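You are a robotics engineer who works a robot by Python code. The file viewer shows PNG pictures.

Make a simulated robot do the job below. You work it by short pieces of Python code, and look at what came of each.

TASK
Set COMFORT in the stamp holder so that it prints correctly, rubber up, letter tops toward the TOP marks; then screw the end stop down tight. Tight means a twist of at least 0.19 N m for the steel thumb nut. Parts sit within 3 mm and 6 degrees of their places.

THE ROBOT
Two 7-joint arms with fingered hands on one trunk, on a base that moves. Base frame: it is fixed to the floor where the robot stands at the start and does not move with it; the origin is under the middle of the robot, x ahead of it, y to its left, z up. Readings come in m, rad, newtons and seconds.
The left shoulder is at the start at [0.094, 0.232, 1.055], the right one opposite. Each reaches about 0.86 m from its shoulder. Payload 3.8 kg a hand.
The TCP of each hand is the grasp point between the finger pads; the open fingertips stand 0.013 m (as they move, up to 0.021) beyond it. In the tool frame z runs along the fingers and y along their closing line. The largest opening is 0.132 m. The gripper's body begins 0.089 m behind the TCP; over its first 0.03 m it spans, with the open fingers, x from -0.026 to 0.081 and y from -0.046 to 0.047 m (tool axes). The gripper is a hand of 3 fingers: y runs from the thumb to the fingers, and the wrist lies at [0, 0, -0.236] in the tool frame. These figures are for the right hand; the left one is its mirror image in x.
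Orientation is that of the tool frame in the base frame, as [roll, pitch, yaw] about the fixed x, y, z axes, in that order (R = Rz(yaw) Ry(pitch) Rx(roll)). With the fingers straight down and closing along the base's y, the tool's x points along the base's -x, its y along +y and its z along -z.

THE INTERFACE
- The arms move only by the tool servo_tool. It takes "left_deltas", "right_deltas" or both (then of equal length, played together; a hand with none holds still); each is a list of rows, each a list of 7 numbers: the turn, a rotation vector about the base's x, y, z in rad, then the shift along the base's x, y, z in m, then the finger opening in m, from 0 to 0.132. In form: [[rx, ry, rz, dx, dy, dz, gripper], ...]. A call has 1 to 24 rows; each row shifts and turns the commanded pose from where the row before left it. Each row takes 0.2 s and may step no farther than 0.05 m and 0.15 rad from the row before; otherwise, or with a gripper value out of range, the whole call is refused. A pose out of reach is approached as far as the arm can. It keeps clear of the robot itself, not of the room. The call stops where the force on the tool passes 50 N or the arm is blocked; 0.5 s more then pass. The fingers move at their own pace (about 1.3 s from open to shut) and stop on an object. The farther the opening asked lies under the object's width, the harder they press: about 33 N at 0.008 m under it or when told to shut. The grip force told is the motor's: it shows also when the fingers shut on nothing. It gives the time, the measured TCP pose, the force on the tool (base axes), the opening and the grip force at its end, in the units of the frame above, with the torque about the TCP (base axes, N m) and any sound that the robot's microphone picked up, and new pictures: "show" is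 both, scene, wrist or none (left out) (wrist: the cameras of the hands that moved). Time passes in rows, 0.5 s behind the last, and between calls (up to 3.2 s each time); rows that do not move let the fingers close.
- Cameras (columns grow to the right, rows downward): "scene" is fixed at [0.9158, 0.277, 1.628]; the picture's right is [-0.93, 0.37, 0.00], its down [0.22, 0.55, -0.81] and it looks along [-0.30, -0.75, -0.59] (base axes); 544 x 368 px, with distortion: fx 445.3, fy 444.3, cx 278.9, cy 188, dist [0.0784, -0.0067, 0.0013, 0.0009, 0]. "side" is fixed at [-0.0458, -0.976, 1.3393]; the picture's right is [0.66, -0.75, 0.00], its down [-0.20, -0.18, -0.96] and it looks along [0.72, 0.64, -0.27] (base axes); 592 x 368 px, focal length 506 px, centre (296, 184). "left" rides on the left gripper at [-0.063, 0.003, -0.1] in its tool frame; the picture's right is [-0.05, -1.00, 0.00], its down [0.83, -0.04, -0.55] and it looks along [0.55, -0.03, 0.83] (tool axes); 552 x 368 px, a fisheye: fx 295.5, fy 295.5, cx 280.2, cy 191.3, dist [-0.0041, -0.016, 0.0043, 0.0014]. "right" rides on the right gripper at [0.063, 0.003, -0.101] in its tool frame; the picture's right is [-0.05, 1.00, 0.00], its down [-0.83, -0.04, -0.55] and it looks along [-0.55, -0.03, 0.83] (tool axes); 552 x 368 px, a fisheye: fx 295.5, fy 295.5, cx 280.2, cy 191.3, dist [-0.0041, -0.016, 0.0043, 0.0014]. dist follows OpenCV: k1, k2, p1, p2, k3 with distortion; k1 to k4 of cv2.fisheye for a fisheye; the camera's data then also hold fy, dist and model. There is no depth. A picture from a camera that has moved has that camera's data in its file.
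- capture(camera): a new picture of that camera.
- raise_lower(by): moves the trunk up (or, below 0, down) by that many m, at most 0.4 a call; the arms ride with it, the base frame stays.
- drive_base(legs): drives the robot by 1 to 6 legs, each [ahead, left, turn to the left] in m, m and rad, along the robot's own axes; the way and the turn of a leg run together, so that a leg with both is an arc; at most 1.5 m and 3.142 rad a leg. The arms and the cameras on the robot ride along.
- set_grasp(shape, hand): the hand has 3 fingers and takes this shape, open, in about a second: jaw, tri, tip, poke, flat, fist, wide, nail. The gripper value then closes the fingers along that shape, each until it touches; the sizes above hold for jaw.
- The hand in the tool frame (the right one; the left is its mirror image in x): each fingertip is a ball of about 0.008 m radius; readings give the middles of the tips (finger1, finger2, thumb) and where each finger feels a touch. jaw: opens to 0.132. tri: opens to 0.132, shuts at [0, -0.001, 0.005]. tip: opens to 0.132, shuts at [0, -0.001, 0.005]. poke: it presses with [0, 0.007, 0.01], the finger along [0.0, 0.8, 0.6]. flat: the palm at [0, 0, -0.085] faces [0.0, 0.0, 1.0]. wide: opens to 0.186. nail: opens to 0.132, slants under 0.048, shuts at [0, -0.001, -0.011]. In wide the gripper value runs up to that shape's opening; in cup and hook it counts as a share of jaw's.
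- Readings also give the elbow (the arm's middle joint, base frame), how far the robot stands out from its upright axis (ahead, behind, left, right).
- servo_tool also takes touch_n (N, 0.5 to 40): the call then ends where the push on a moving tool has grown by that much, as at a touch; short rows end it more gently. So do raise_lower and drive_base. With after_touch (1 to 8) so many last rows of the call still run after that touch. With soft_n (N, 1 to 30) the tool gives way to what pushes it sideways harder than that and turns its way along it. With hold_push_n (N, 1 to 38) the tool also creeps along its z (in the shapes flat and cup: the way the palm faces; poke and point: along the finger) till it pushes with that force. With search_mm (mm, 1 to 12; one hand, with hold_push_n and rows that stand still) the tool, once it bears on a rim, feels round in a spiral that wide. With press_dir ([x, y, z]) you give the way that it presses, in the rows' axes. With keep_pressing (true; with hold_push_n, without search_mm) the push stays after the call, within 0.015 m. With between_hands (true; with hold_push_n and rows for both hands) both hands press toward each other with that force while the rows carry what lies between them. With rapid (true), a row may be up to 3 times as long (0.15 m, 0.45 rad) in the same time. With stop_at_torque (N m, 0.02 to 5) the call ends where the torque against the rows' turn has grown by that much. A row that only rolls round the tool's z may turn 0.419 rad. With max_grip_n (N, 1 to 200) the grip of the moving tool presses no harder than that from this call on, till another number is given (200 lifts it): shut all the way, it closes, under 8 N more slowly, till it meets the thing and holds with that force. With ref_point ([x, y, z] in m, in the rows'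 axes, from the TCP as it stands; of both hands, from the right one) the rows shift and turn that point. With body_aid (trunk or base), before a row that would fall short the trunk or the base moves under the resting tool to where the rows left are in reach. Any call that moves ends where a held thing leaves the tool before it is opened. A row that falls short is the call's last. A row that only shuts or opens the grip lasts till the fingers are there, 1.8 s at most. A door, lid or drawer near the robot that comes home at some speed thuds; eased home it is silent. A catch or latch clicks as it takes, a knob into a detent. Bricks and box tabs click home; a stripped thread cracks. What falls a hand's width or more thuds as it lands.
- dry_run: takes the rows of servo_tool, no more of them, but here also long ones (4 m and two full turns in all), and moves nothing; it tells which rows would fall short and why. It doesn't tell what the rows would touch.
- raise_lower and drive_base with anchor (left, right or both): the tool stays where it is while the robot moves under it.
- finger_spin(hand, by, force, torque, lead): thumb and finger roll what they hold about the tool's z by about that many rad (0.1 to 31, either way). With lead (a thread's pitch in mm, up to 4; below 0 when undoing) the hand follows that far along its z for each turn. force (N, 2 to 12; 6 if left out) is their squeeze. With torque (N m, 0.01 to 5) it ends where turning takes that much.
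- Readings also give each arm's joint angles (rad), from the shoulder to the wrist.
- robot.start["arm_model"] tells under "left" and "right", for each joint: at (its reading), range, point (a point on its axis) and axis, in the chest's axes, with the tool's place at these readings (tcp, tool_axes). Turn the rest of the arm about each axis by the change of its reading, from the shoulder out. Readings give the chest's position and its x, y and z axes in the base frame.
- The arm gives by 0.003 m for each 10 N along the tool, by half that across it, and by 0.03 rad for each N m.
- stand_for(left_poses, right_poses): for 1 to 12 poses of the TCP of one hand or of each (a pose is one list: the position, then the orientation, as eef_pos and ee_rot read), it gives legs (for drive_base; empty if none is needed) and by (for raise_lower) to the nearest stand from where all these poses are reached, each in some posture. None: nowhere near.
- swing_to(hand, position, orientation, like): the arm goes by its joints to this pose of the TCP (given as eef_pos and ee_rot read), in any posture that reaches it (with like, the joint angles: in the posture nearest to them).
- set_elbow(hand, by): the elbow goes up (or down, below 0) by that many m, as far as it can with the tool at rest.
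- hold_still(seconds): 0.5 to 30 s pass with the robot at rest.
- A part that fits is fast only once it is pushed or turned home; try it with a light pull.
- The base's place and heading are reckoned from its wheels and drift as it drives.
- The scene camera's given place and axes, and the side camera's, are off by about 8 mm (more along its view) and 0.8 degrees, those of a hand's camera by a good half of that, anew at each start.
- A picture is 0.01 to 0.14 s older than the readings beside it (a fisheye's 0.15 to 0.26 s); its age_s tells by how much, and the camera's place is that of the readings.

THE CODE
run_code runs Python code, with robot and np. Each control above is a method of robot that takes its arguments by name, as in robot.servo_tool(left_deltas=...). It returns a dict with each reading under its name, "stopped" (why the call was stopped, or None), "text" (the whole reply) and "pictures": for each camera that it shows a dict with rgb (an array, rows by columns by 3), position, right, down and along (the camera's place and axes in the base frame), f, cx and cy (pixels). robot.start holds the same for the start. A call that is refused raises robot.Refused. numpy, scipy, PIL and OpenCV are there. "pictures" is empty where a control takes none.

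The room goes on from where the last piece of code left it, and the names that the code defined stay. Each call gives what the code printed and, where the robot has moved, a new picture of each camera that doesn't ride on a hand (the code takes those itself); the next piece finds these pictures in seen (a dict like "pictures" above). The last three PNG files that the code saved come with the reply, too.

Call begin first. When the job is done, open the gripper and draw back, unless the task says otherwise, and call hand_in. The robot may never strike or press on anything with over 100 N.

Request:
begin()

```text
The code runs in /workdir/runs/start0.
t: 0.0
left_eef_pos: [0.4369, -0.0417, 1.1024]
left_ee_rot: [-3.141, 0.0, -3.141]
left_contact_force: [-0.2, -0.5, -0.7]
left_ft_torque: [-0.01, -0.01, 0.01]
left_width: 0.1319
left_grip_force: 0.0
left_shape: jaw
left_fingertips: [[-0.0119, 0.0736, 0.0046], [0.0116, 0.0736, 0.0053], [0.0008, -0.0749, 0.0039]]
left_joint angles: [2.501, 0.586, -1.031, 1.34, -1.19, 2.011, -0.106]
left_elbow: [0.3844, 0.2199, 1.2023]
right_eef_pos: [0.3459, -0.5056, 1.1981]
right_ee_rot: [3.141, 0.002, -3.14]
right_contact_force: [-0.4, 0.6, 0.3]
right_ft_torque: [0.01, 0.0, -0.01]
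right_width: 0.1319
right_grip_force: 0.1
right_shape: jaw
right_fingertips: [[0.0117, 0.0738, 0.0046], [-0.0118, 0.074, 0.0047], [0.0003, -0.0749, 0.0038]]
right_joint angles: [0.754, 2.555, -0.164, 1.148, -0.719, 2.011, 1.37]
right_elbow: [0.0964, -0.434, 1.2874]
trunk travel left (down, up): [-0.341, 0.141]
robot x, y, heading: [-0.0054, 0.0001, 0.001]
stands out: [0.525, 0.28, 0.301, 0.591]
chest position: [0.0483, -0.0006, 1.0399]
chest axes: [[0.8679, 0.0, -0.4967], [0.0, 1.0, 0.0], [0.4967, 0.0, 0.8679]]
at 0 s; pictures: scene, side
```

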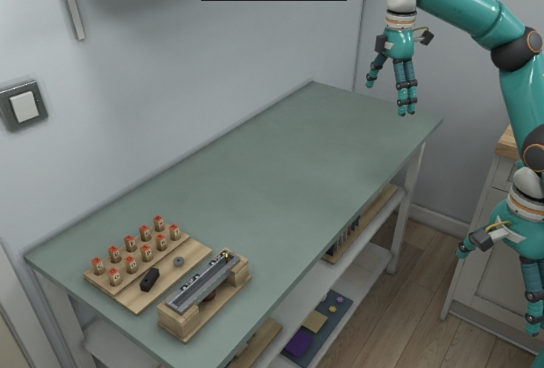

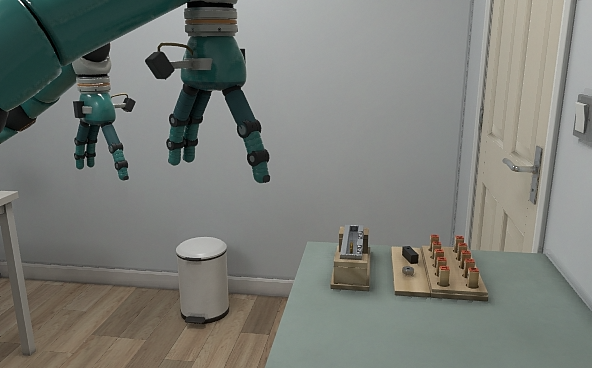

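```python
from PIL import Image
import cv2, os
print(robot.start.keys())
print(robot.start['arm_model'])
for k,v in robot.start['pictures'].items():
    print(k,{a:b for a,b in v.items() if a!='rgb'})
def save(rgb,name,box=None,s=3):
    im=Image.fromarray(np.asarray(rgb).astype(np.uint8))
    if box: im=im.crop(box)
    im=im.resize((int(im.width*s),int(im.height*s)),Image.BICUBIC)
    im.save(name)
P=robot.start['pictures']
save(P['scene']['rgb'],'a.png',(60,190,280,360),5)
save(P['side']['rgb'],'b.png',(310,200,510,320),6)
```

```text
dict_keys(['stopped', 'text', 't', 'left_eef_pos', 'left_ee_rot', 'left_contact_force', 'left_ft_torque', 'left_width', 'left_grip_force', 'left_shape', 'left_fingertips', 'left_joint angles', 'left_elbow', 'right_eef_pos', 'right_ee_rot', 'right_contact_force', 'right_ft_torque', 'right_width', 'right_grip_force', 'right_shape', 'right_fingertips', 'right_joint angles', 'right_elbow', 'trunk travel left (down, up)', 'robot x, y, heading', 'stands out', 'chest position', 'chest axes', 'pictures', 'arm_model'])
{'left': {'at': [2.50071, 0.5873, -1.03184, 1.33989, -1.18997, 2.00992, -0.10647], 'range': [[-1.15192, 2.96706], [-0.40143, 2.56563], [-2.56563, 2.56563], [0.03491, 2.51327], [-2.86234, 2.86234], [-2.00713, 2.00713], [-3.00197, 3.00197]], 'point': [[0.02, 0.1739, 0.0], [0.0322, 0.232, 0.0351], [0.0877, 0.2362, 0.1142], [0.2092, 0.2184, 0.3059], [0.2153, 0.1403, 0.3675], [0.1894, -0.0418, 0.4519], [0.2168, -0.0418, 0.4042]], 'axis': [[0.0, -0.9553, -0.2955], [-0.8016, -0.1767, 0.5711], [-0.5733, -0.0435, -0.8182], [0.7749, -0.3531, -0.5243], [0.1278, 0.8999, -0.417], [0.8627, 0.1065, 0.4943], [-0.4972, 0.0003, 0.8676]], 'slides': [False, False, False, False, False, False, False], 'tcp': [0.3069, -0.0419, 0.2469], 'tool_axes': [[-0.8676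, -0.0002, -0.4972], [0.0, 1.0, -0.0003], [0.4972, -0.0003, -0.8676]]}, 'right': {'at': [0.75328, 2.55446, -0.16406, 1.14755, -0.71908, 2.00992, 1.37008], 'range': [[-1.15192, 2.96706], [-0.40143, 2.56563], [-2.56563, 2.56563], [0.03491, 2.51327], [-2.86234, 2.86234], [-2.00713, 2.00713], [-3.00197, 3.00197]], 'point': [[0.02, -0.1739, 0.0], [0.034, -0.2413, 0.0053], [-0.0078, -0.2997, 0.07], [-0.0815, -0.434, 0.2384], [-0.0498, -0.4684, 0.3265], [0.063, -0.5051, 0.4904], [0.0904, -0.5051, 0.4427]], 'axis': [[0.0, -0.9553, 0.2955], [-0.7295, -0.2021, -0.6534], [-0.4321, -0.6044, 0.6693], [-0.404, 0.7933, 0.4555], [0.5577, -0.1811, 0.8101], [0.1737, 0.9798, 0.0995], [0.4975, -0.0001, -0.8674]], 'slides': [False, False, False, False, False, False, False], 'tcp': [0.1806, -0.5051, 0.2854], 'tool_axes': [[-0.8674, 0.0009, -0.4975], [0.0008, 1.0, 0.0003], [0.4975, -0.0001, -0.8674]]}}
scene {'position': array([0.9158, 0.277 , 1.628 ]), 'right': array([-0.9295,  0.3688,  0.    ]), 'down': array([ 0.2185,  0.5507, -0.8056]), 'along': array([-0.2971, -0.7488, -0.5924]), 'f': 445.3, 'cx': 278.9, 'cy': 188.0, 'fy': 444.3, 'dist': array([ 0.0784, -0.0067,  0.0013,  0.0009,  0.    ]), 'model': 'radial', 'age_s': 0.028}
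right {'position': array([ 0.284 , -0.5023,  1.2978]), 'right': array([ 5.370e-02,  9.986e-01, -3.000e-04]), 'down': array([ 0.8296, -0.0444,  0.5566]), 'along': array([ 0.5557, -0.0301, -0.8308]), 'f': 295.5, 'cx': 280.2, 'cy': 191.3, 'fy': 295.5, 'dist': array([-0.0041, -0.016 ,  0.0043,  0.0014]), 'model': 'fisheye', 'age_s': 0.192}
left {'position': array([ 0.5003, -0.0377,  1.2022]), 'right': array([ 0.0523, -0.9986,  0.001 ]), 'down': array([-0.8311, -0.043 ,  0.5544]), 'along': array([-0.5535, -0.0299, -0.8323]), 'f': 295.5, 'cx': 280.2, 'cy': 191.3, 'fy': 295.5, 'dist': array([-0.0041, -0.016 ,  0.0043,  0.0014]), 'model': 'fisheye', 'age_s': 0.198}
side {'position': array([-0.0458, -0.976 ,  1.3393]), 'right': array([ 0.6613, -0.7501,  0.    ]), 'down': array([-0.2009, -0.1771, -0.9635]), 'along': array([ 0.7227,  0.6371, -0.2678]), 'f': 505.5, 'cx': 296.0, 'cy': 184.0, 'age_s': 0.024}
at 0 s; pictures: a.png, b.png
```

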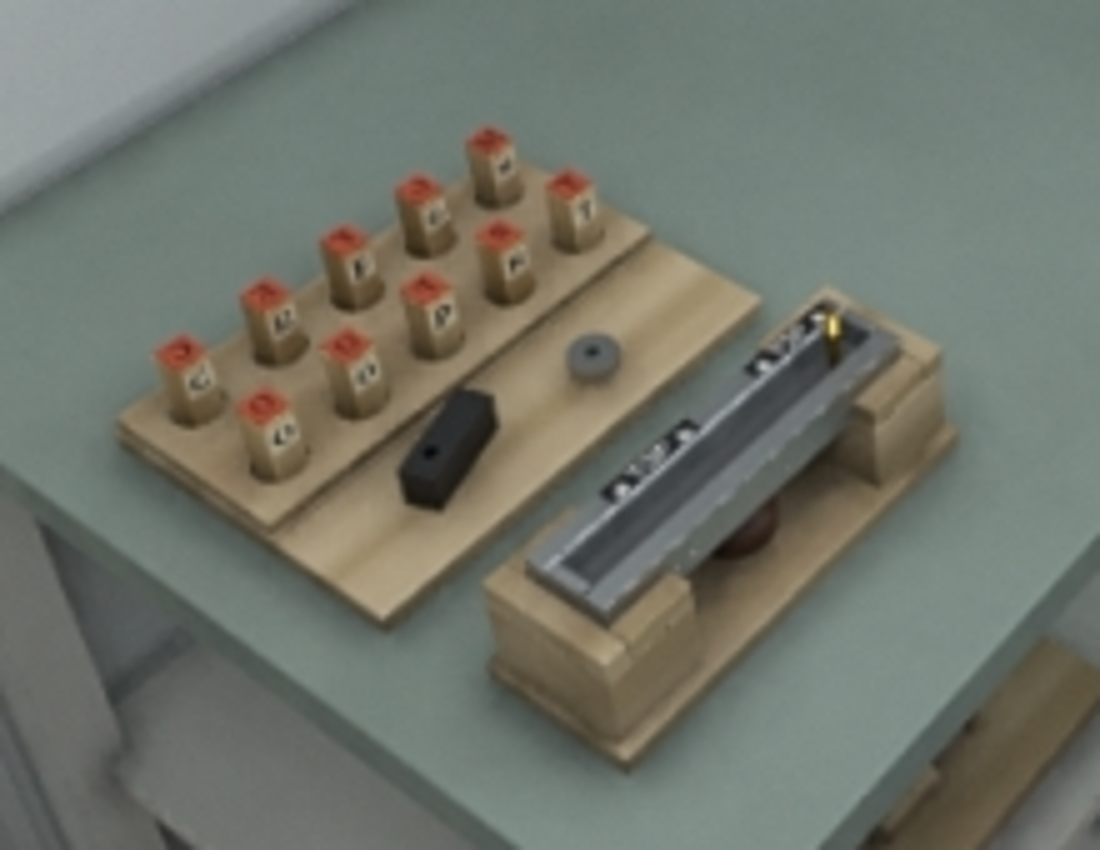

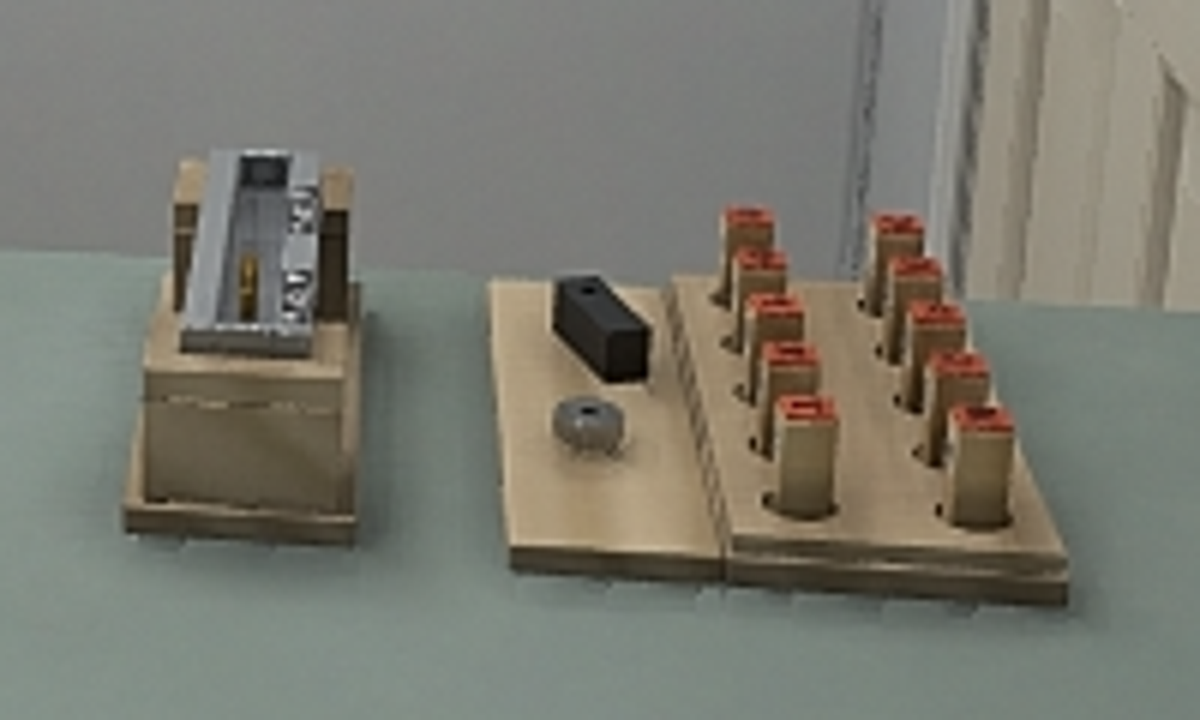

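```python
from scipy.spatial.transform import Rotation as Rot
def ray(c,u,v):
    f=c['f'];fy=c.get('fy',f)
    K=np.array([[f,0,c['cx']],[0,fy,c['cy']],[0,0,1.]])
    p=np.array([[[u,v]]],float)
    m=c.get('model')
    if m=='fisheye':
        x,y=cv2.fisheye.undistortPoints(p,K,np.array(c['dist'],float))[0,0]
    elif m=='radial':
        x,y=cv2.undistortPoints(p,K,np.array(c['dist'],float))[0,0]
    else:
        x,y=(u-c['cx'])/f,(v-c['cy'])/fy
    d=x*np.array(c['right'])+y*np.array(c['down'])+np.array(c['along'])
    return np.array(c['position'],float),d/np.linalg.norm(d)
def proj(c,p):
    p=np.atleast_2d(np.array(p,float))-np.array(c['position'])
    q=np.stack([p@c['right'],p@c['down'],p@c['along']],1)
    f=c['f'];fy=c.get('fy',f)
    K=np.array([[f,0,c['cx']],[0,fy,c['cy']],[0,0,1.]])
    m=c.get('model')
    if m=='fisheye':
        r=np.hypot(q[:,0],q[:,1]);th=np.arctan2(r,q[:,2]);k=c['dist']
        td=th*(1+k[0]*th**2+k[1]*th**4+k[2]*th**6+k[3]*th**8)
        s=td/np.maximum(r,1e-12)
        return np.stack([c['cx']+f*q[:,0]*s,c['cy']+fy*q[:,1]*s],1)
    d=np.array(c['dist'],float) if m=='radial' else np.zeros(5)
    return cv2.projectPoints(q,np.zeros(3),np.zeros(3),K,d)[0][:,0]
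def tri(obs):
    A=np.zeros((3,3));b=np.zeros(3);rs=[]
    for c,u,v in obs:
        o,d=ray(c,u,v);M=np.eye(3)-np.outer(d,d);A+=M;b+=M@o;rs.append((o,M))
    p=np.linalg.solve(A,b)
    return p,[round(float(np.linalg.norm(M@(p-o))),4) for o,M in rs]
def onz(c,u,v,z):
    o,d=ray(c,u,v);return o+d*(z-o[2])/d[2]
np.set_printoptions(precision=4,suppress=True,linewidth=150)
sc=P['scene'];sd=P['side']
A=lambda x,y:(sc,60+x/5-.5,190+y/5-.5)
B=lambda x,y:(sd,310+x/6-.5,200+y/6-.5)
for n,a,b in [('stud',(832,320),(250,255)),('nut',(593,352),(590,410)),('stophole',(430,452),(588,288)),('T',(570,183),(806,408)),('M',(490,140),(980,418)),('O',(264,407),(748,217)),('C',(182,353),(897,224)),('traycorner',(760,297),(510,548)),('traycorner2',(386,622),(488,283)),('basecorner',(957,432),(124,512))]:
    print(n,*tri([A(*a),B(*b)]))
```

```text
stud [ 0.7666 -0.4122  0.9405] [0.0007, 0.0007]
nut [ 0.8607 -0.4971  0.8758] [0.0003, 0.0003]
stophole [ 0.9382 -0.4523  0.8863] [0.0008, 0.0008]
T [ 0.8505 -0.5824  0.9067] [0.0009, 0.0009]
M [ 0.8811 -0.6293  0.9069] [0.001, 0.001]
O [ 0.9998 -0.4862  0.9061] [0.0006, 0.0006]
C [ 1.0302 -0.5333  0.9064] [0.0005, 0.0005]
traycorner [ 0.7764 -0.5167  0.8617] [0.0016, 0.0016]
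traycorner2 [ 0.9691 -0.3902  0.8611] [0.0001, 0.0001]
basecorner [ 0.7148 -0.401   0.8592] [0.0011, 0.0011]
at 0 s; pictures: none, as the robot has not moved
```

```python
for p in [(26,257),(313,81),(443,119),(220,367),(170,367),(300,278)]:
    print(p,onz(sc,*p,0.853))
for p in [(306,241),(543,253),(266,367)]:
    print(p,onz(sd,*p,0.853))
for p in [(530,565),(607,612),(900,345),(828,297)]:
    print(p,onz(*A(*p),0.925))
print(robot.start['text'])
save(P['left']['rgb'],'a.png',None,2)
save(P['right']['rgb'],'b.png',None,2)
save(P['scene']['rgb'],'c.png',None,2)
```

```text
(26, 257) [ 1.1886 -0.6672  0.853 ]
(313, 81) [ 0.0998 -1.3787  0.853 ]
(443, 119) [-0.1903 -0.8792  0.853 ]
(220, 367) [ 0.8402 -0.2143  0.853 ]
(170, 367) [ 0.9269 -0.2499  0.853 ]
(300, 278) [ 0.611  -0.3598  0.853 ]
(306, 241) [ 0.8754 -0.1979  0.853 ]
(543, 253) [ 1.1944 -0.6759  0.853 ]
(266, 367) [ 0.4359 -0.489   0.853 ]
(530, 565) [ 0.9097 -0.3411  0.925 ]
(607, 612) [ 0.8863 -0.3074  0.925 ]
(900, 345) [ 0.7395 -0.401   0.925 ]
(828, 297) [ 0.7605 -0.4415  0.925 ]
t: 0.0
left_eef_pos: [0.4369, -0.0417, 1.1024]
left_ee_rot: [-3.141, 0.0, -3.141]
left_contact_force: [-0.2, -0.5, -0.7]
left_ft_torque: [-0.01, -0.01, 0.01]
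left_width: 0.1319
left_grip_force: 0.0
left_shape: jaw
left_fingertips: [[-0.0119, 0.0736, 0.0046], [0.0116, 0.0736, 0.0053], [0.0008, -0.0749, 0.0039]]
left_joint angles: [2.501, 0.586, -1.031, 1.34, -1.19, 2.011, -0.106]
left_elbow: [0.3844, 0.2199, 1.2023]
right_eef_pos: [0.3459, -0.5056, 1.1981]
right_ee_rot: [3.141, 0.002, -3.14]
right_contact_force: [-0.4, 0.6, 0.3]
right_ft_torque: [0.01, 0.0, -0.01]
right_width: 0.1319
right_grip_force: 0.1
right_shape: jaw
right_fingertips: [[0.0117, 0.0738, 0.0046], [-0.0118, 0.074, 0.0047], [0.0003, -0.0749, 0.0038]]
right_joint angles: [0.754, 2.555, -0.164, 1.148, -0.719, 2.011, 1.37]
right_elbow: [0.0964, -0.434, 1.2874]
trunk travel left (down, up): [-0.341, 0.141]
robot x, y, heading: [-0.0054, 0.0001, 0.001]
stands out: [0.525, 0.28, 0.301, 0.591]
chest position: [0.0483, -0.0006, 1.0399]
chest axes: [[0.8679, 0.0, -0.4967], [0.0, 1.0, 0.0], [0.4967, 0.0, 0.8679]]
at 0 s; pictures: a.png, b.png, c.png
```

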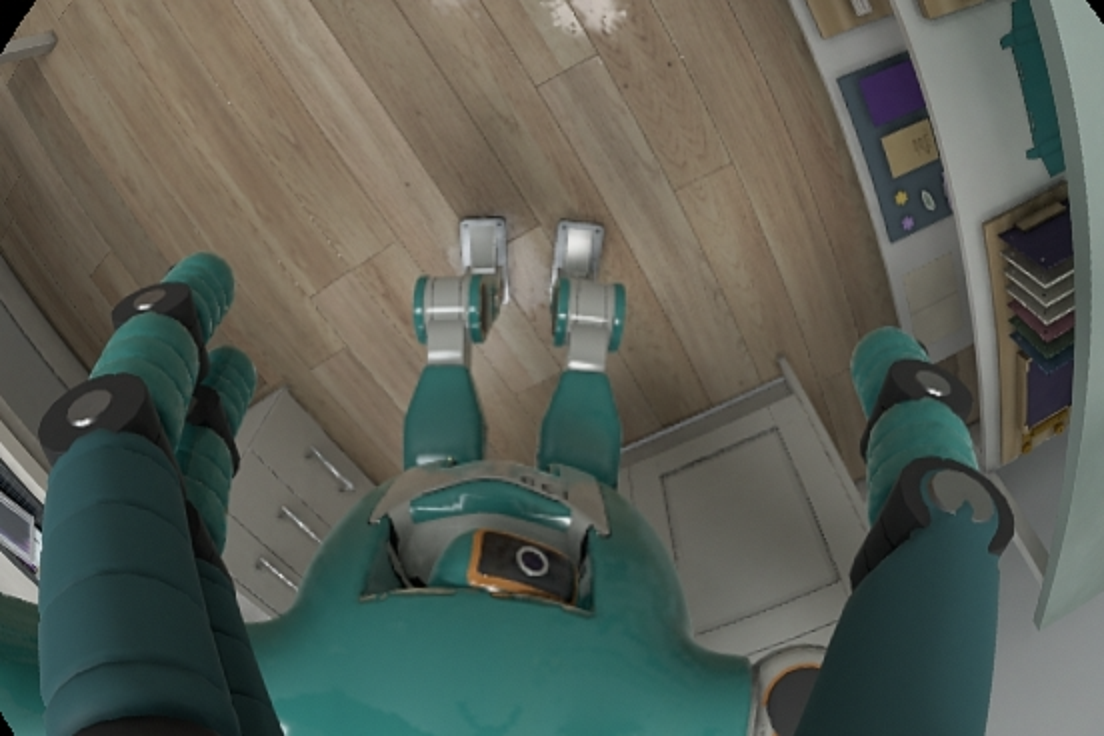

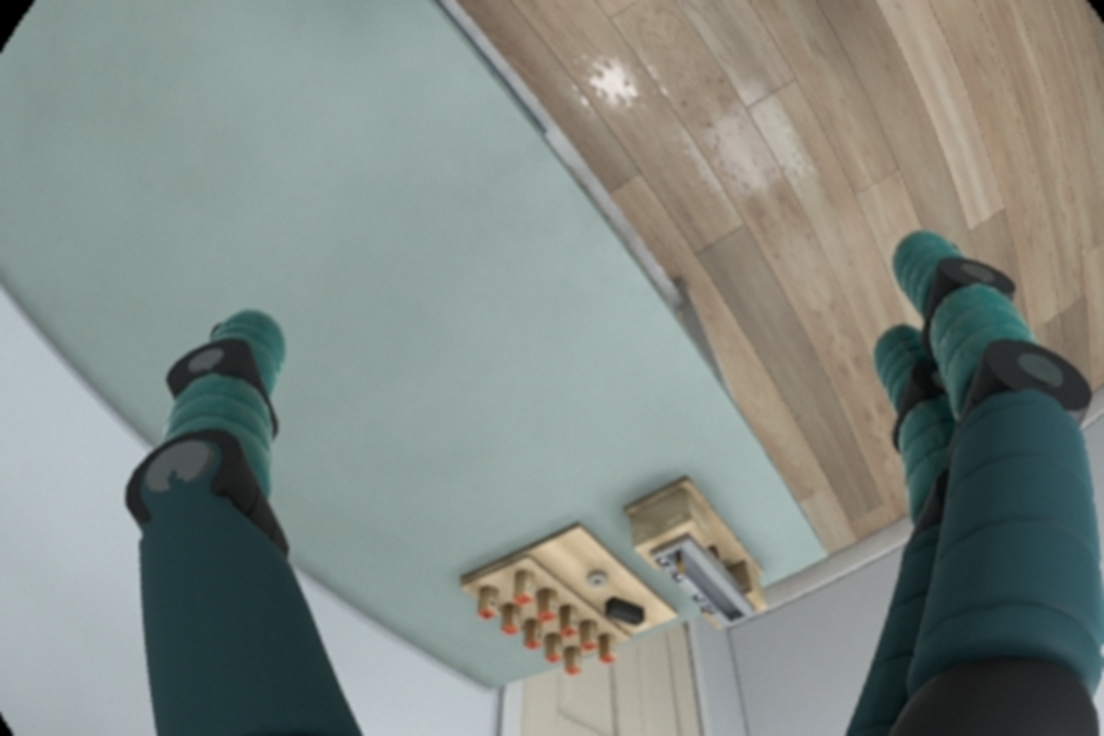

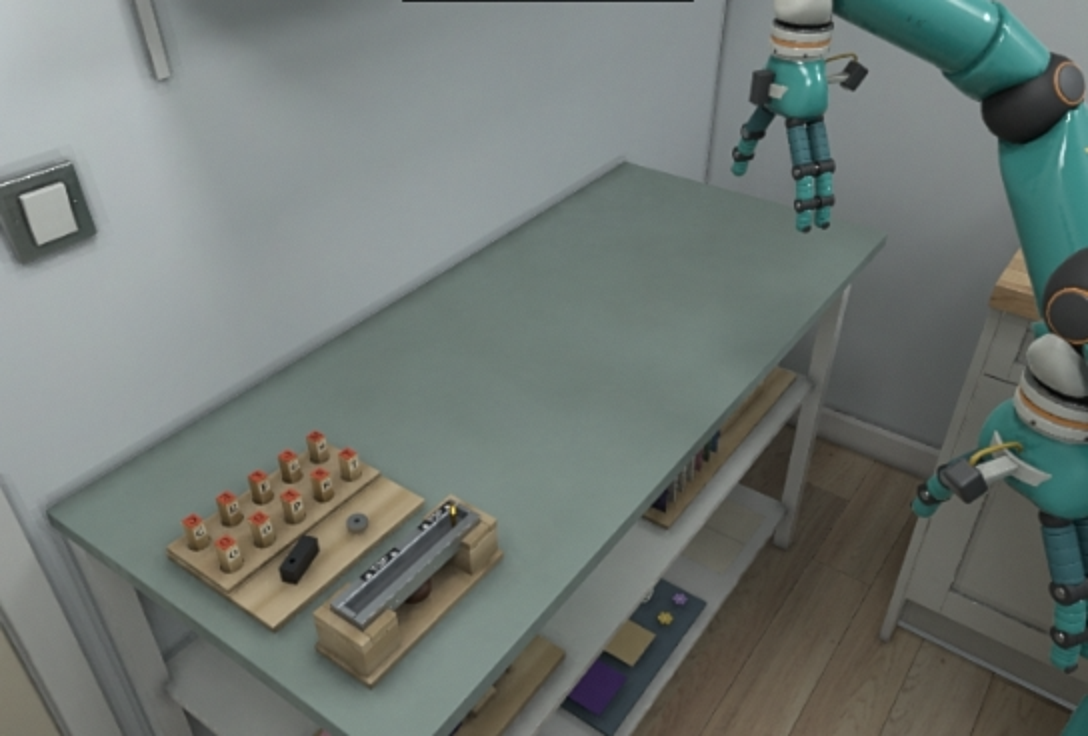

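```python
lc=P['left']
print('toe',onz(lc,242,108,0.02),onz(lc,290,111,0.02))
for z in (0.25,0.3,0.35,0.4): print('knee',z,onz(lc,225,138,z))
th=np.radians(32.6);L=np.array([np.cos(th),np.sin(th),0]);F=np.array([np.sin(th),-np.cos(th),0]);Z=np.array([0,0,1.])
pts=[[0.881,-0.629,0.895],[1.03,-0.533,0.895],[1.03,-0.533,0.97],[0.881,-0.629,0.97],[0.767,-0.412,0.94],[0.89,-0.333,0.94],[0.89,-0.333,1.0]]
poses=[p+[np.pi,0,th] for p in pts]
r=robot.stand_for(left_poses=poses);print(r['text'])
r=robot.stand_for(right_poses=poses);print(r['text'])
r=robot.stand_for(left_poses=poses,right_poses=poses);print(r['text'])
```

```text
toe [0.1218 0.1004 0.02  ] [ 0.117  -0.0999  0.02  ]
knee 0.25 [0.0826 0.1344 0.25  ]
knee 0.3 [0.1045 0.1254 0.3   ]
knee 0.35 [0.1265 0.1163 0.35  ]
knee 0.4 [0.1484 0.1073 0.4   ]
legs: [[0.45, -0.225, 0.0], [0.0, 0.0, -1.047]]
by: 0.0
legs: [[0.525, -0.075, 0.0]]
by: 0.0
legs: [[0.525, -0.3, 0.0], [0.0, 0.0, -0.524]]
by: 0.1
at 0 s; pictures: scene, side
```

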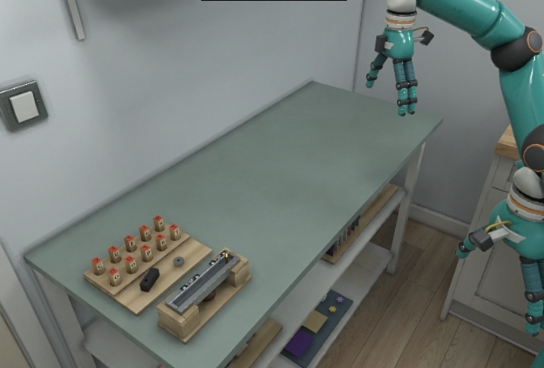

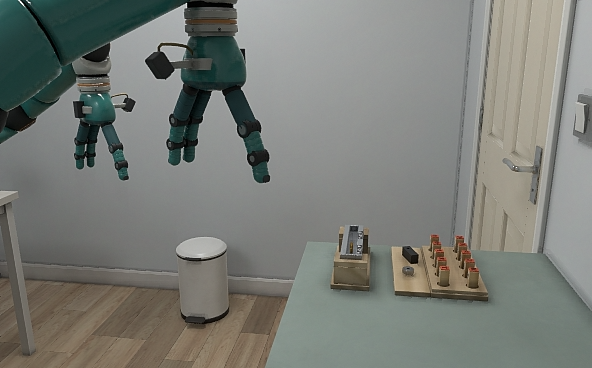

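```python
r=robot.drive_base(legs=[[0.49,0.09,0.0],[0,0,np.radians(-57.4)]])
print(r['text'])
```

```text
t: 5.5
left_eef_pos: [0.6945, -0.2934, 1.1026]
left_ee_rot: [3.14, -0.001, 2.14]
left_contact_force: [0.9, 0.1, -0.1]
left_ft_torque: [0.0, 0.03, 0.01]
left_width: 0.1319
left_grip_force: 0.1
left_shape: jaw
left_fingertips: [[-0.0119, 0.0736, 0.0046], [0.0116, 0.0736, 0.0053], [0.0008, -0.0749, 0.0039]]
left_joint angles: [2.501, 0.586, -1.031, 1.34, -1.19, 2.011, -0.106]
left_elbow: [0.8807, -0.1038, 1.2033]
right_eef_pos: [0.2544, -0.4678, 1.198]
right_ee_rot: [3.141, 0.002, 2.139]
right_contact_force: [0.5, -0.8, -0.4]
right_ft_torque: [0.02, 0.04, 0.01]
right_width: 0.1319
right_grip_force: 0.1
right_shape: jaw
right_fingertips: [[0.0117, 0.0738, 0.0046], [-0.0118, 0.074, 0.0047], [0.0003, -0.0749, 0.0038]]
right_joint angles: [0.754, 2.555, -0.164, 1.148, -0.719, 2.011, 1.37]
right_elbow: [0.1779, -0.2189, 1.2903]
trunk travel left (down, up): [-0.341, 0.141]
robot x, y, heading: [0.4925, 0.0965, -1.002]
stands out: [0.525, 0.28, 0.301, 0.591]
chest position: [0.5185, 0.0555, 1.0407]
chest axes: [[0.4683, -0.7307, -0.4968], [0.8419, 0.5397, -0.0001], [0.2682, -0.4182, 0.8679]]
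at 6 s; pictures: scene, side
```

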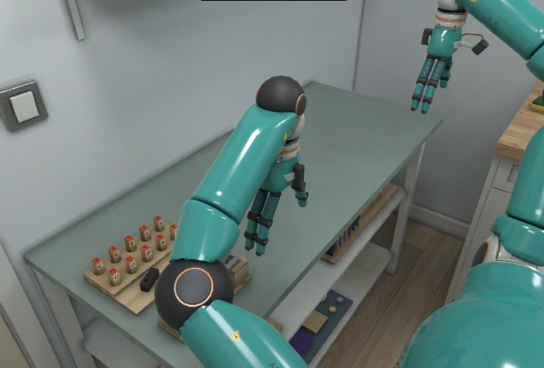

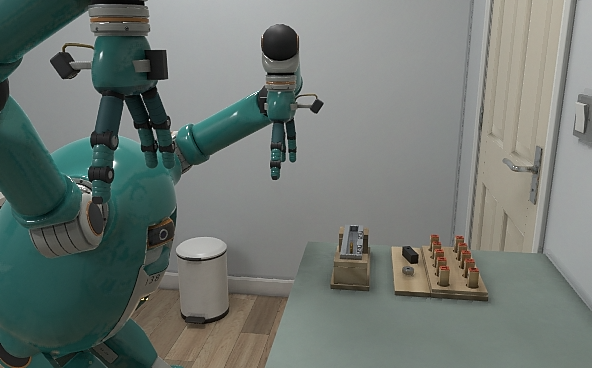

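```python
def onplane(c,u,v,p0,n):
    o,d=ray(c,u,v);return o+d*((np.array(p0)-o)@n)/(d@n)
b=np.array([0.4925,0.0965,0])
for px in [(177,228),(165,275),(150,300),(158,360)]:
    p=onplane(sd,*px,b,L);print(px,(p-b)@F,p[2])
print('edge dist',(np.array([0.8754,-0.1979,0])-b)@F)
r=robot.raise_lower(by=0.1);print(r['text'])
```

```text
(177, 228) 0.17879466966159246 0.9331807449501628
(165, 275) 0.14116471882096107 0.8130857859423639
(150, 300) 0.09810371694793084 0.7441270154268129
(158, 360) 0.10568141736507378 0.5788817731632905
edge dist 0.4543133192580321
t: 7.3
left_eef_pos: [0.6931, -0.294, 1.2008]
left_ee_rot: [3.139, 0.0, 2.142]
left_contact_force: [-0.5, -0.6, -0.6]
left_ft_torque: [0.0, 0.03, 0.03]
left_width: 0.1319
left_grip_force: 0.1
left_shape: jaw
left_fingertips: [[-0.0119, 0.0736, 0.0046], [0.0116, 0.0736, 0.0053], [0.0008, -0.0749, 0.0039]]
left_joint angles: [2.278, 0.518, -1.037, 1.22, -1.244, 1.997, -0.232]
left_elbow: [0.8598, -0.0818, 1.3075]
right_eef_pos: [0.255, -0.4691, 1.2979]
right_ee_rot: [3.138, -0.005, 2.14]
right_contact_force: [0.0, -0.3, 0.0]
right_ft_torque: [0.0, 0.02, 0.01]
right_width: 0.1319
right_grip_force: 0.1
right_shape: jaw
right_fingertips: [[0.0117, 0.0738, 0.0046], [-0.0118, 0.074, 0.0047], [0.0003, -0.0749, 0.0038]]
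right_joint angles: [0.281, 2.564, -0.042, 1.042, -0.639, 1.951, 1.312]
right_elbow: [0.1861, -0.2093, 1.404]
trunk travel left (down, up): [-0.441, 0.041]
robot x, y, heading: [0.4925, 0.0964, -1.004]
stands out: [0.526, 0.28, 0.3, 0.591]
chest position: [0.5008, 0.0826, 1.1425]
chest axes: [[0.5146, -0.8032, -0.3002], [0.842, 0.5394, 0.0001], [0.1618, -0.2529, 0.9539]]
at 7 s; pictures: scene, side
```

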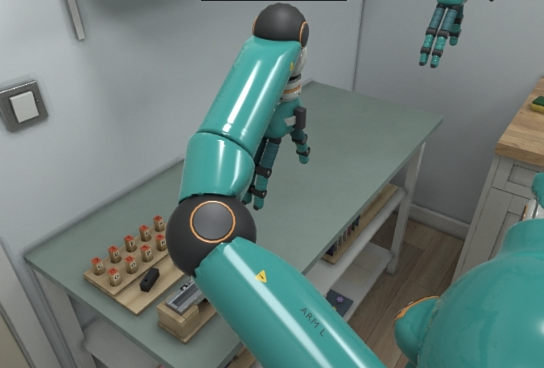

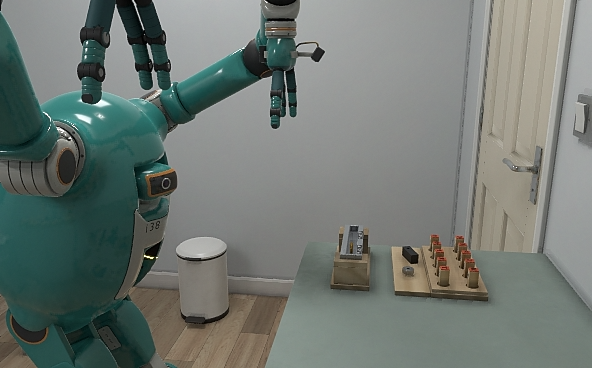

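```python
r=robot.drive_base(legs=[[0.19,0,0]])
S={'r':r}
print(r['text'])
O=np.array([0.825,-0.372,0.])
MT=np.stack([F,L,Z],1)   # table frame: a=forward, b=left, z
def W(p): return O+MT@np.array(p,float)
def T(p): return MT.T@(np.array(p,float)-O)
def pose(h,r=None):
    r=r or S['r']
    return np.array(r[h+'_eef_pos']),Rot.from_euler('xyz',r[h+'_ee_rot']).as_matrix()
def Rdown(yaw_deg=0,tilt=None):
    # tool z down, tool y along F turned by yaw_deg (ccw from above)
    R=Rot.from_euler('z',yaw_deg,degrees=True).as_matrix()@np.stack([L,F,-Z],1)
    return R
print(T(pose('left')[0]),T(pose('right')[0]))
```

```text
t: 9.4
left_eef_pos: [0.7976, -0.4531, 1.2027]
left_ee_rot: [3.138, 0.005, 2.142]
left_contact_force: [0.0, 0.4, 0.2]
left_ft_torque: [-0.01, 0.0, 0.01]
left_width: 0.1319
left_grip_force: 0.1
left_shape: jaw
left_fingertips: [[-0.0119, 0.0736, 0.0046], [0.0116, 0.0736, 0.0053], [0.0008, -0.0749, 0.0039]]
left_joint angles: [2.279, 0.52, -1.035, 1.22, -1.243, 1.997, -0.23]
left_elbow: [0.9618, -0.2429, 1.3085]
right_eef_pos: [0.3572, -0.6268, 1.2981]
right_ee_rot: [3.14, 0.0, 2.14]
right_contact_force: [0.1, 0.7, 0.1]
right_ft_torque: [0.0, -0.03, -0.02]
right_width: 0.1319
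right_grip_force: 0.1
right_shape: jaw
right_fingertips: [[0.0117, 0.0738, 0.0046], [-0.0118, 0.074, 0.0047], [0.0003, -0.0749, 0.0038]]
right_joint angles: [0.286, 2.564, -0.044, 1.045, -0.641, 1.951, 1.314]
right_elbow: [0.2942, -0.3687, 1.4034]
trunk travel left (down, up): [-0.439, 0.042]
robot x, y, heading: [0.5964, -0.0634, -0.997]
stands out: [0.523, 0.28, 0.301, 0.591]
chest position: [0.604, -0.0751, 1.1436]
chest axes: [[0.5169, -0.8024, -0.2984], [0.8407, 0.5415, 0.0], [0.1616, -0.2509, 0.9544]]
[ 0.0536 -0.0668  1.2027] [-0.0374 -0.5314  1.2981]
at 9 s; pictures: scene, side
```

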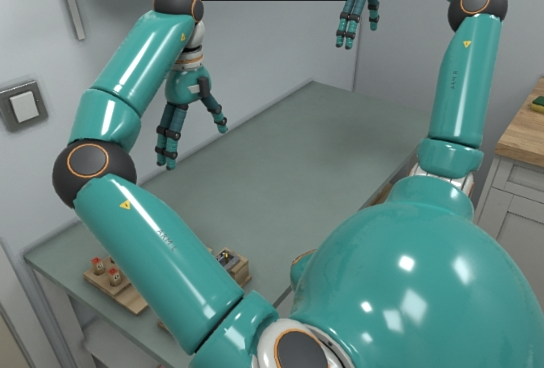

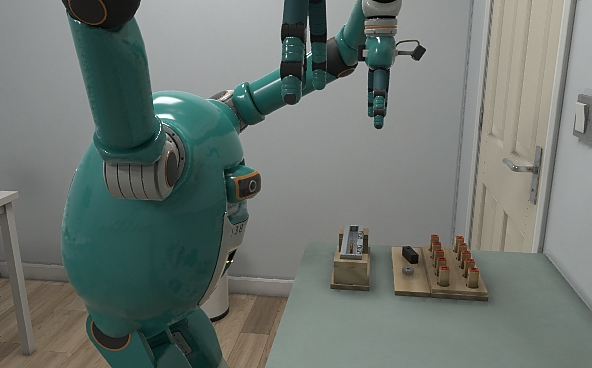

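```python
G={'left':0.132,'right':0.132}
def rows_to(h,p,R=None,g=None,step=0.03,astep=0.12,nmin=1,start=None):
    p0,R0=start if start is not None else pose(h)
    if R is None: R=R0
    d=np.array(p)-p0;rv=Rot.from_matrix(R@R0.T).as_rotvec()
    n=int(max(nmin,np.ceil(np.linalg.norm(d)/step),np.ceil(np.linalg.norm(rv)/astep)))
    g=G[h] if g is None else g
    return [list(rv/n)+list(d/n)+[g] for _ in range(n)]
def brief(h,r=None):
    r=r or S['r'];p,R=pose(h,r)
    e=np.degrees(MT.T@Rot.from_matrix(R@Rdown().T).as_rotvec())
    print(f"t={r['t']} {h} T={T(p)} rot={np.round(e,1)} F={np.round(MT.T@np.array(r[h+'_contact_force']),1)} Tq={np.round(MT.T@np.array(r[h+'_ft_torque']),3)} w={r[h+'_width']} gf={r[h+'_grip_force']} stop={r['stopped']}")
    known=('t:','left_','right_','trunk travel','robot x','stands out','chest ')
    for ln in r['text'].split('\n'):
        if ln.strip() and (not ln.startswith(known) or 'touch' in ln.split(':')[0] or 'mean' in ln.split(':')[0]): print('   >',ln)
def servo(h,rows,**kw):
    r=None
    for i in range(0,len(rows),24):
        r=robot.servo_tool(**{h+'_deltas':[[float(x) for x in row] for row in rows[i:i+24]]},**kw);S['r']=r
        G[h]=rows[min(i+23,len(rows)-1)][6]
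        if r['stopped']: break
    return r
def go(h,pT,R=None,g=None,step=0.03,astep=0.12,nmin=1,q=False,**kw):
    r=servo(h,rows_to(h,W(pT),R,g,step,astep,nmin),**kw)
    if not q or r['stopped']: brief(h)
    return r
def dry(h,pT,R=None):
    rows=rows_to(h,W(pT),R,step=0.05,astep=0.15)
    if len(rows)>24: rows=rows_to(h,W(pT),R,step=10,astep=10,nmin=24)
    print(robot.dry_run(**{h+'_deltas':[[float(x) for x in row] for row in rows]})['text'])
C={}
def cap(cam,name=None,s=2,box=None,key=None):
    r=robot.capture(camera=cam);c=r['pictures'][cam]
    if key: C[key]=c
    if name: save(c['rgb'],name,box,s)
    return c
dry('left',[0.2,0.0,1.03],Rdown(0))
r=go('left',[0.2,-0.01,1.05],Rdown(0))
print(r['text'])
c=cap('left','a.png',key='t0')
```

```text
every row is in reach
left fingertips at the last pose, as now bent (base frame): [[0.962, -0.608, 1.024], [0.982, -0.595, 1.024], [0.892, -0.476, 1.025]]
t=12.7 left T=[ 0.1992 -0.0106  1.0501] rot=[ 0.1  0.3 -0.1] F=[-0.5  0.1 -0.1] Tq=[0.036 0.001 0.06 ] w=0.1319 gf=0.0 stop=None
   > left joints allow a turn about the tool's z of: [0.698, -5.411]
t: 12.7
left_eef_pos: [0.9234, -0.5455, 1.0501]
left_ee_rot: [-3.137, -0.002, 0.568]
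left_contact_force: [-0.2, 0.5, -0.1]
left_ft_torque: [0.02, -0.03, 0.06]
left_width: 0.1319
left_grip_force: 0.0
left_shape: jaw
left_fingertips: [[-0.0119, 0.0736, 0.0046], [0.0116, 0.0736, 0.0053], [0.0008, -0.0749, 0.0039]]
left_joint angles: [2.08, 0.504, -1.314, 0.918, -1.382, 1.726, -2.269]
left_elbow: [0.9851, -0.2595, 1.2351]
right_eef_pos: [0.3585, -0.6269, 1.2983]
right_ee_rot: [-3.141, 0.0, 2.14]
right_contact_force: [-0.5, 0.2, -0.1]
right_ft_torque: [0.01, -0.02, 0.02]
right_width: 0.1319
right_grip_force: 0.1
right_shape: jaw
right_fingertips: [[0.0117, 0.0738, 0.0046], [-0.0118, 0.074, 0.0047], [0.0003, -0.0749, 0.0038]]
right_joint angles: [0.288, 2.564, -0.044, 1.044, -0.641, 1.951, 1.314]
right_elbow: [0.2937, -0.3667, 1.4022]
left joints allow a turn about the tool's z of: [0.698, -5.411]
trunk travel left (down, up): [-0.439, 0.042]
robot x, y, heading: [0.5965, -0.0636, -0.997]
stands out: [0.667, 0.28, 0.307, 0.591]
chest position: [0.6033, -0.0749, 1.1442]
chest axes: [[0.5167, -0.802, -0.2997], [0.8407, 0.5416, 0.0], [0.1623, -0.252, 0.954]]
at 13 s; pictures: scene, side, a.png
```

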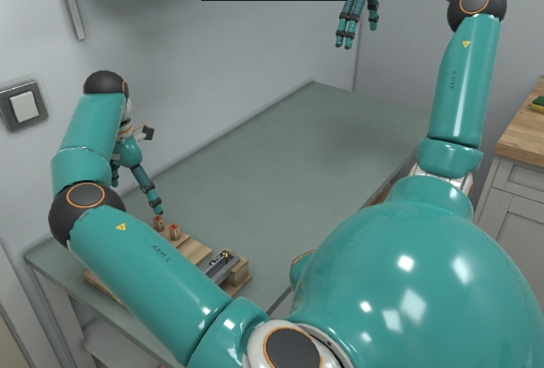

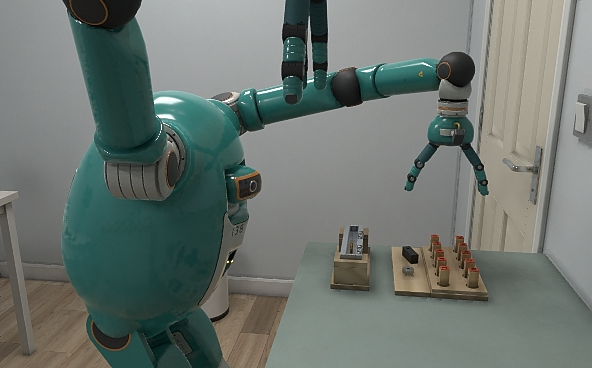

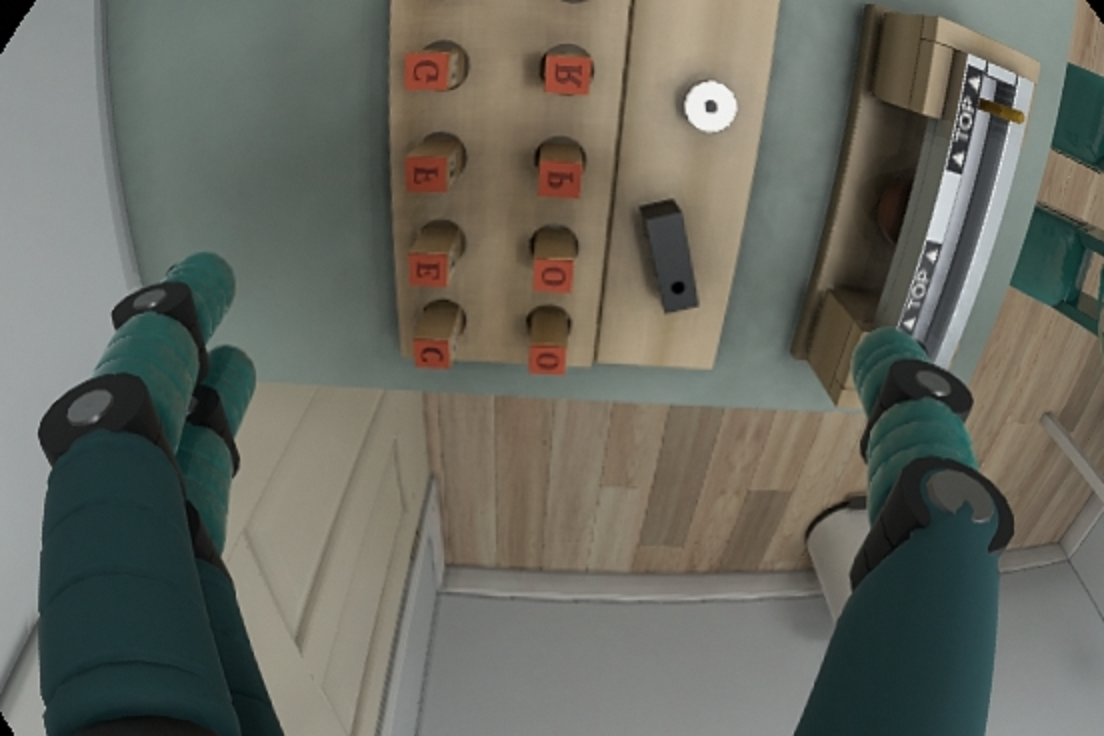

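```python
def ortho(c,z,arange,brange,res=0.00025,grid=0.01,name=None):
    a=np.arange(arange[1],arange[0],-res);b=np.arange(brange[1],brange[0],-res)
    AA,BB=np.meshgrid(a,b,indexing='ij')
    pts=O+AA.reshape(-1,1)*F+BB.reshape(-1,1)*L+z*Z
    uv=proj(c,pts).reshape(len(a),len(b),2).astype(np.float32)
    im=cv2.remap(np.asarray(c['rgb']).astype(np.uint8),uv[...,0],uv[...,1],cv2.INTER_CUBIC)
    im=np.ascontiguousarray(im)
    if grid:
        for x in np.arange(np.ceil(arange[0]/grid),np.floor(arange[1]/grid)+1)*grid:
            y=int(round((arange[1]-x)/res));cv2.line(im,(0,y),(12,y),(0,255,255),1);cv2.putText(im,f'{x*1000:.0f}',(14,y+4),0,0.35,(0,255,255),1)
        for x in np.arange(np.ceil(brange[0]/grid),np.floor(brange[1]/grid)+1)*grid:
            y=int(round((brange[1]-x)/res));cv2.line(im,(y,0),(y,12),(0,255,255),1);cv2.putText(im,f'{x*1000:.0f}',(y-10,24),0,0.35,(0,255,255),1)
    if name: Image.fromarray(im).save(name)
    return im
def look(h,key,wait=0.5):
    S['r']=robot.hold_still(seconds=wait)
    return cap(h,key=key)
go('left',[0.21,-0.085,0.98],Rdown(0));look('left','t1')
go('left',[0.21,-0.02,0.98],Rdown(0));look('left','t2')
go('left',[0.21,0.04,0.98],Rdown(0));look('left','t3')
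save(C['t1']['rgb'],'a.png',None,2)
ortho(C['t1'],0.9065,(0.08,0.28),(-0.13,0.11),0.0002,name='b.png');
ortho(C['t3'],0.9065,(0.08,0.28),(-0.13,0.11),0.0002,name='c.png');
```

```text
t=14.1 left T=[ 0.2111 -0.083   0.9806] rot=[ 0.3 -0.3  0. ] F=[ 0.3  0.8 -0.2] Tq=[-0.008  0.005  0.02 ] w=0.1319 gf=0.2 stop=None
   > left joints allow a turn about the tool's z of: [0.524, -5.411]
t=15.7 left T=[ 0.2078 -0.0197  0.9797] rot=[-0.2  0.1 -0.1] F=[ 0.1 -0.3  0.1] Tq=[ 0.019  0.011 -0.01 ] w=0.1319 gf=0.0 stop=None
   > left joints allow a turn about the tool's z of: [0.698, -5.236]
t=17.0 left T=[0.2102 0.0386 0.9791] rot=[-0.2  0.  -0.1] F=[ 0.3 -0.6  0.1] Tq=[-0.014 -0.003  0.03 ] w=0.1319 gf=0.0 stop=None
   > left joints allow a turn about the tool's z of: [0.698, -5.585]
at 17 s; pictures: scene, side, a.png, b.png, c.png
```

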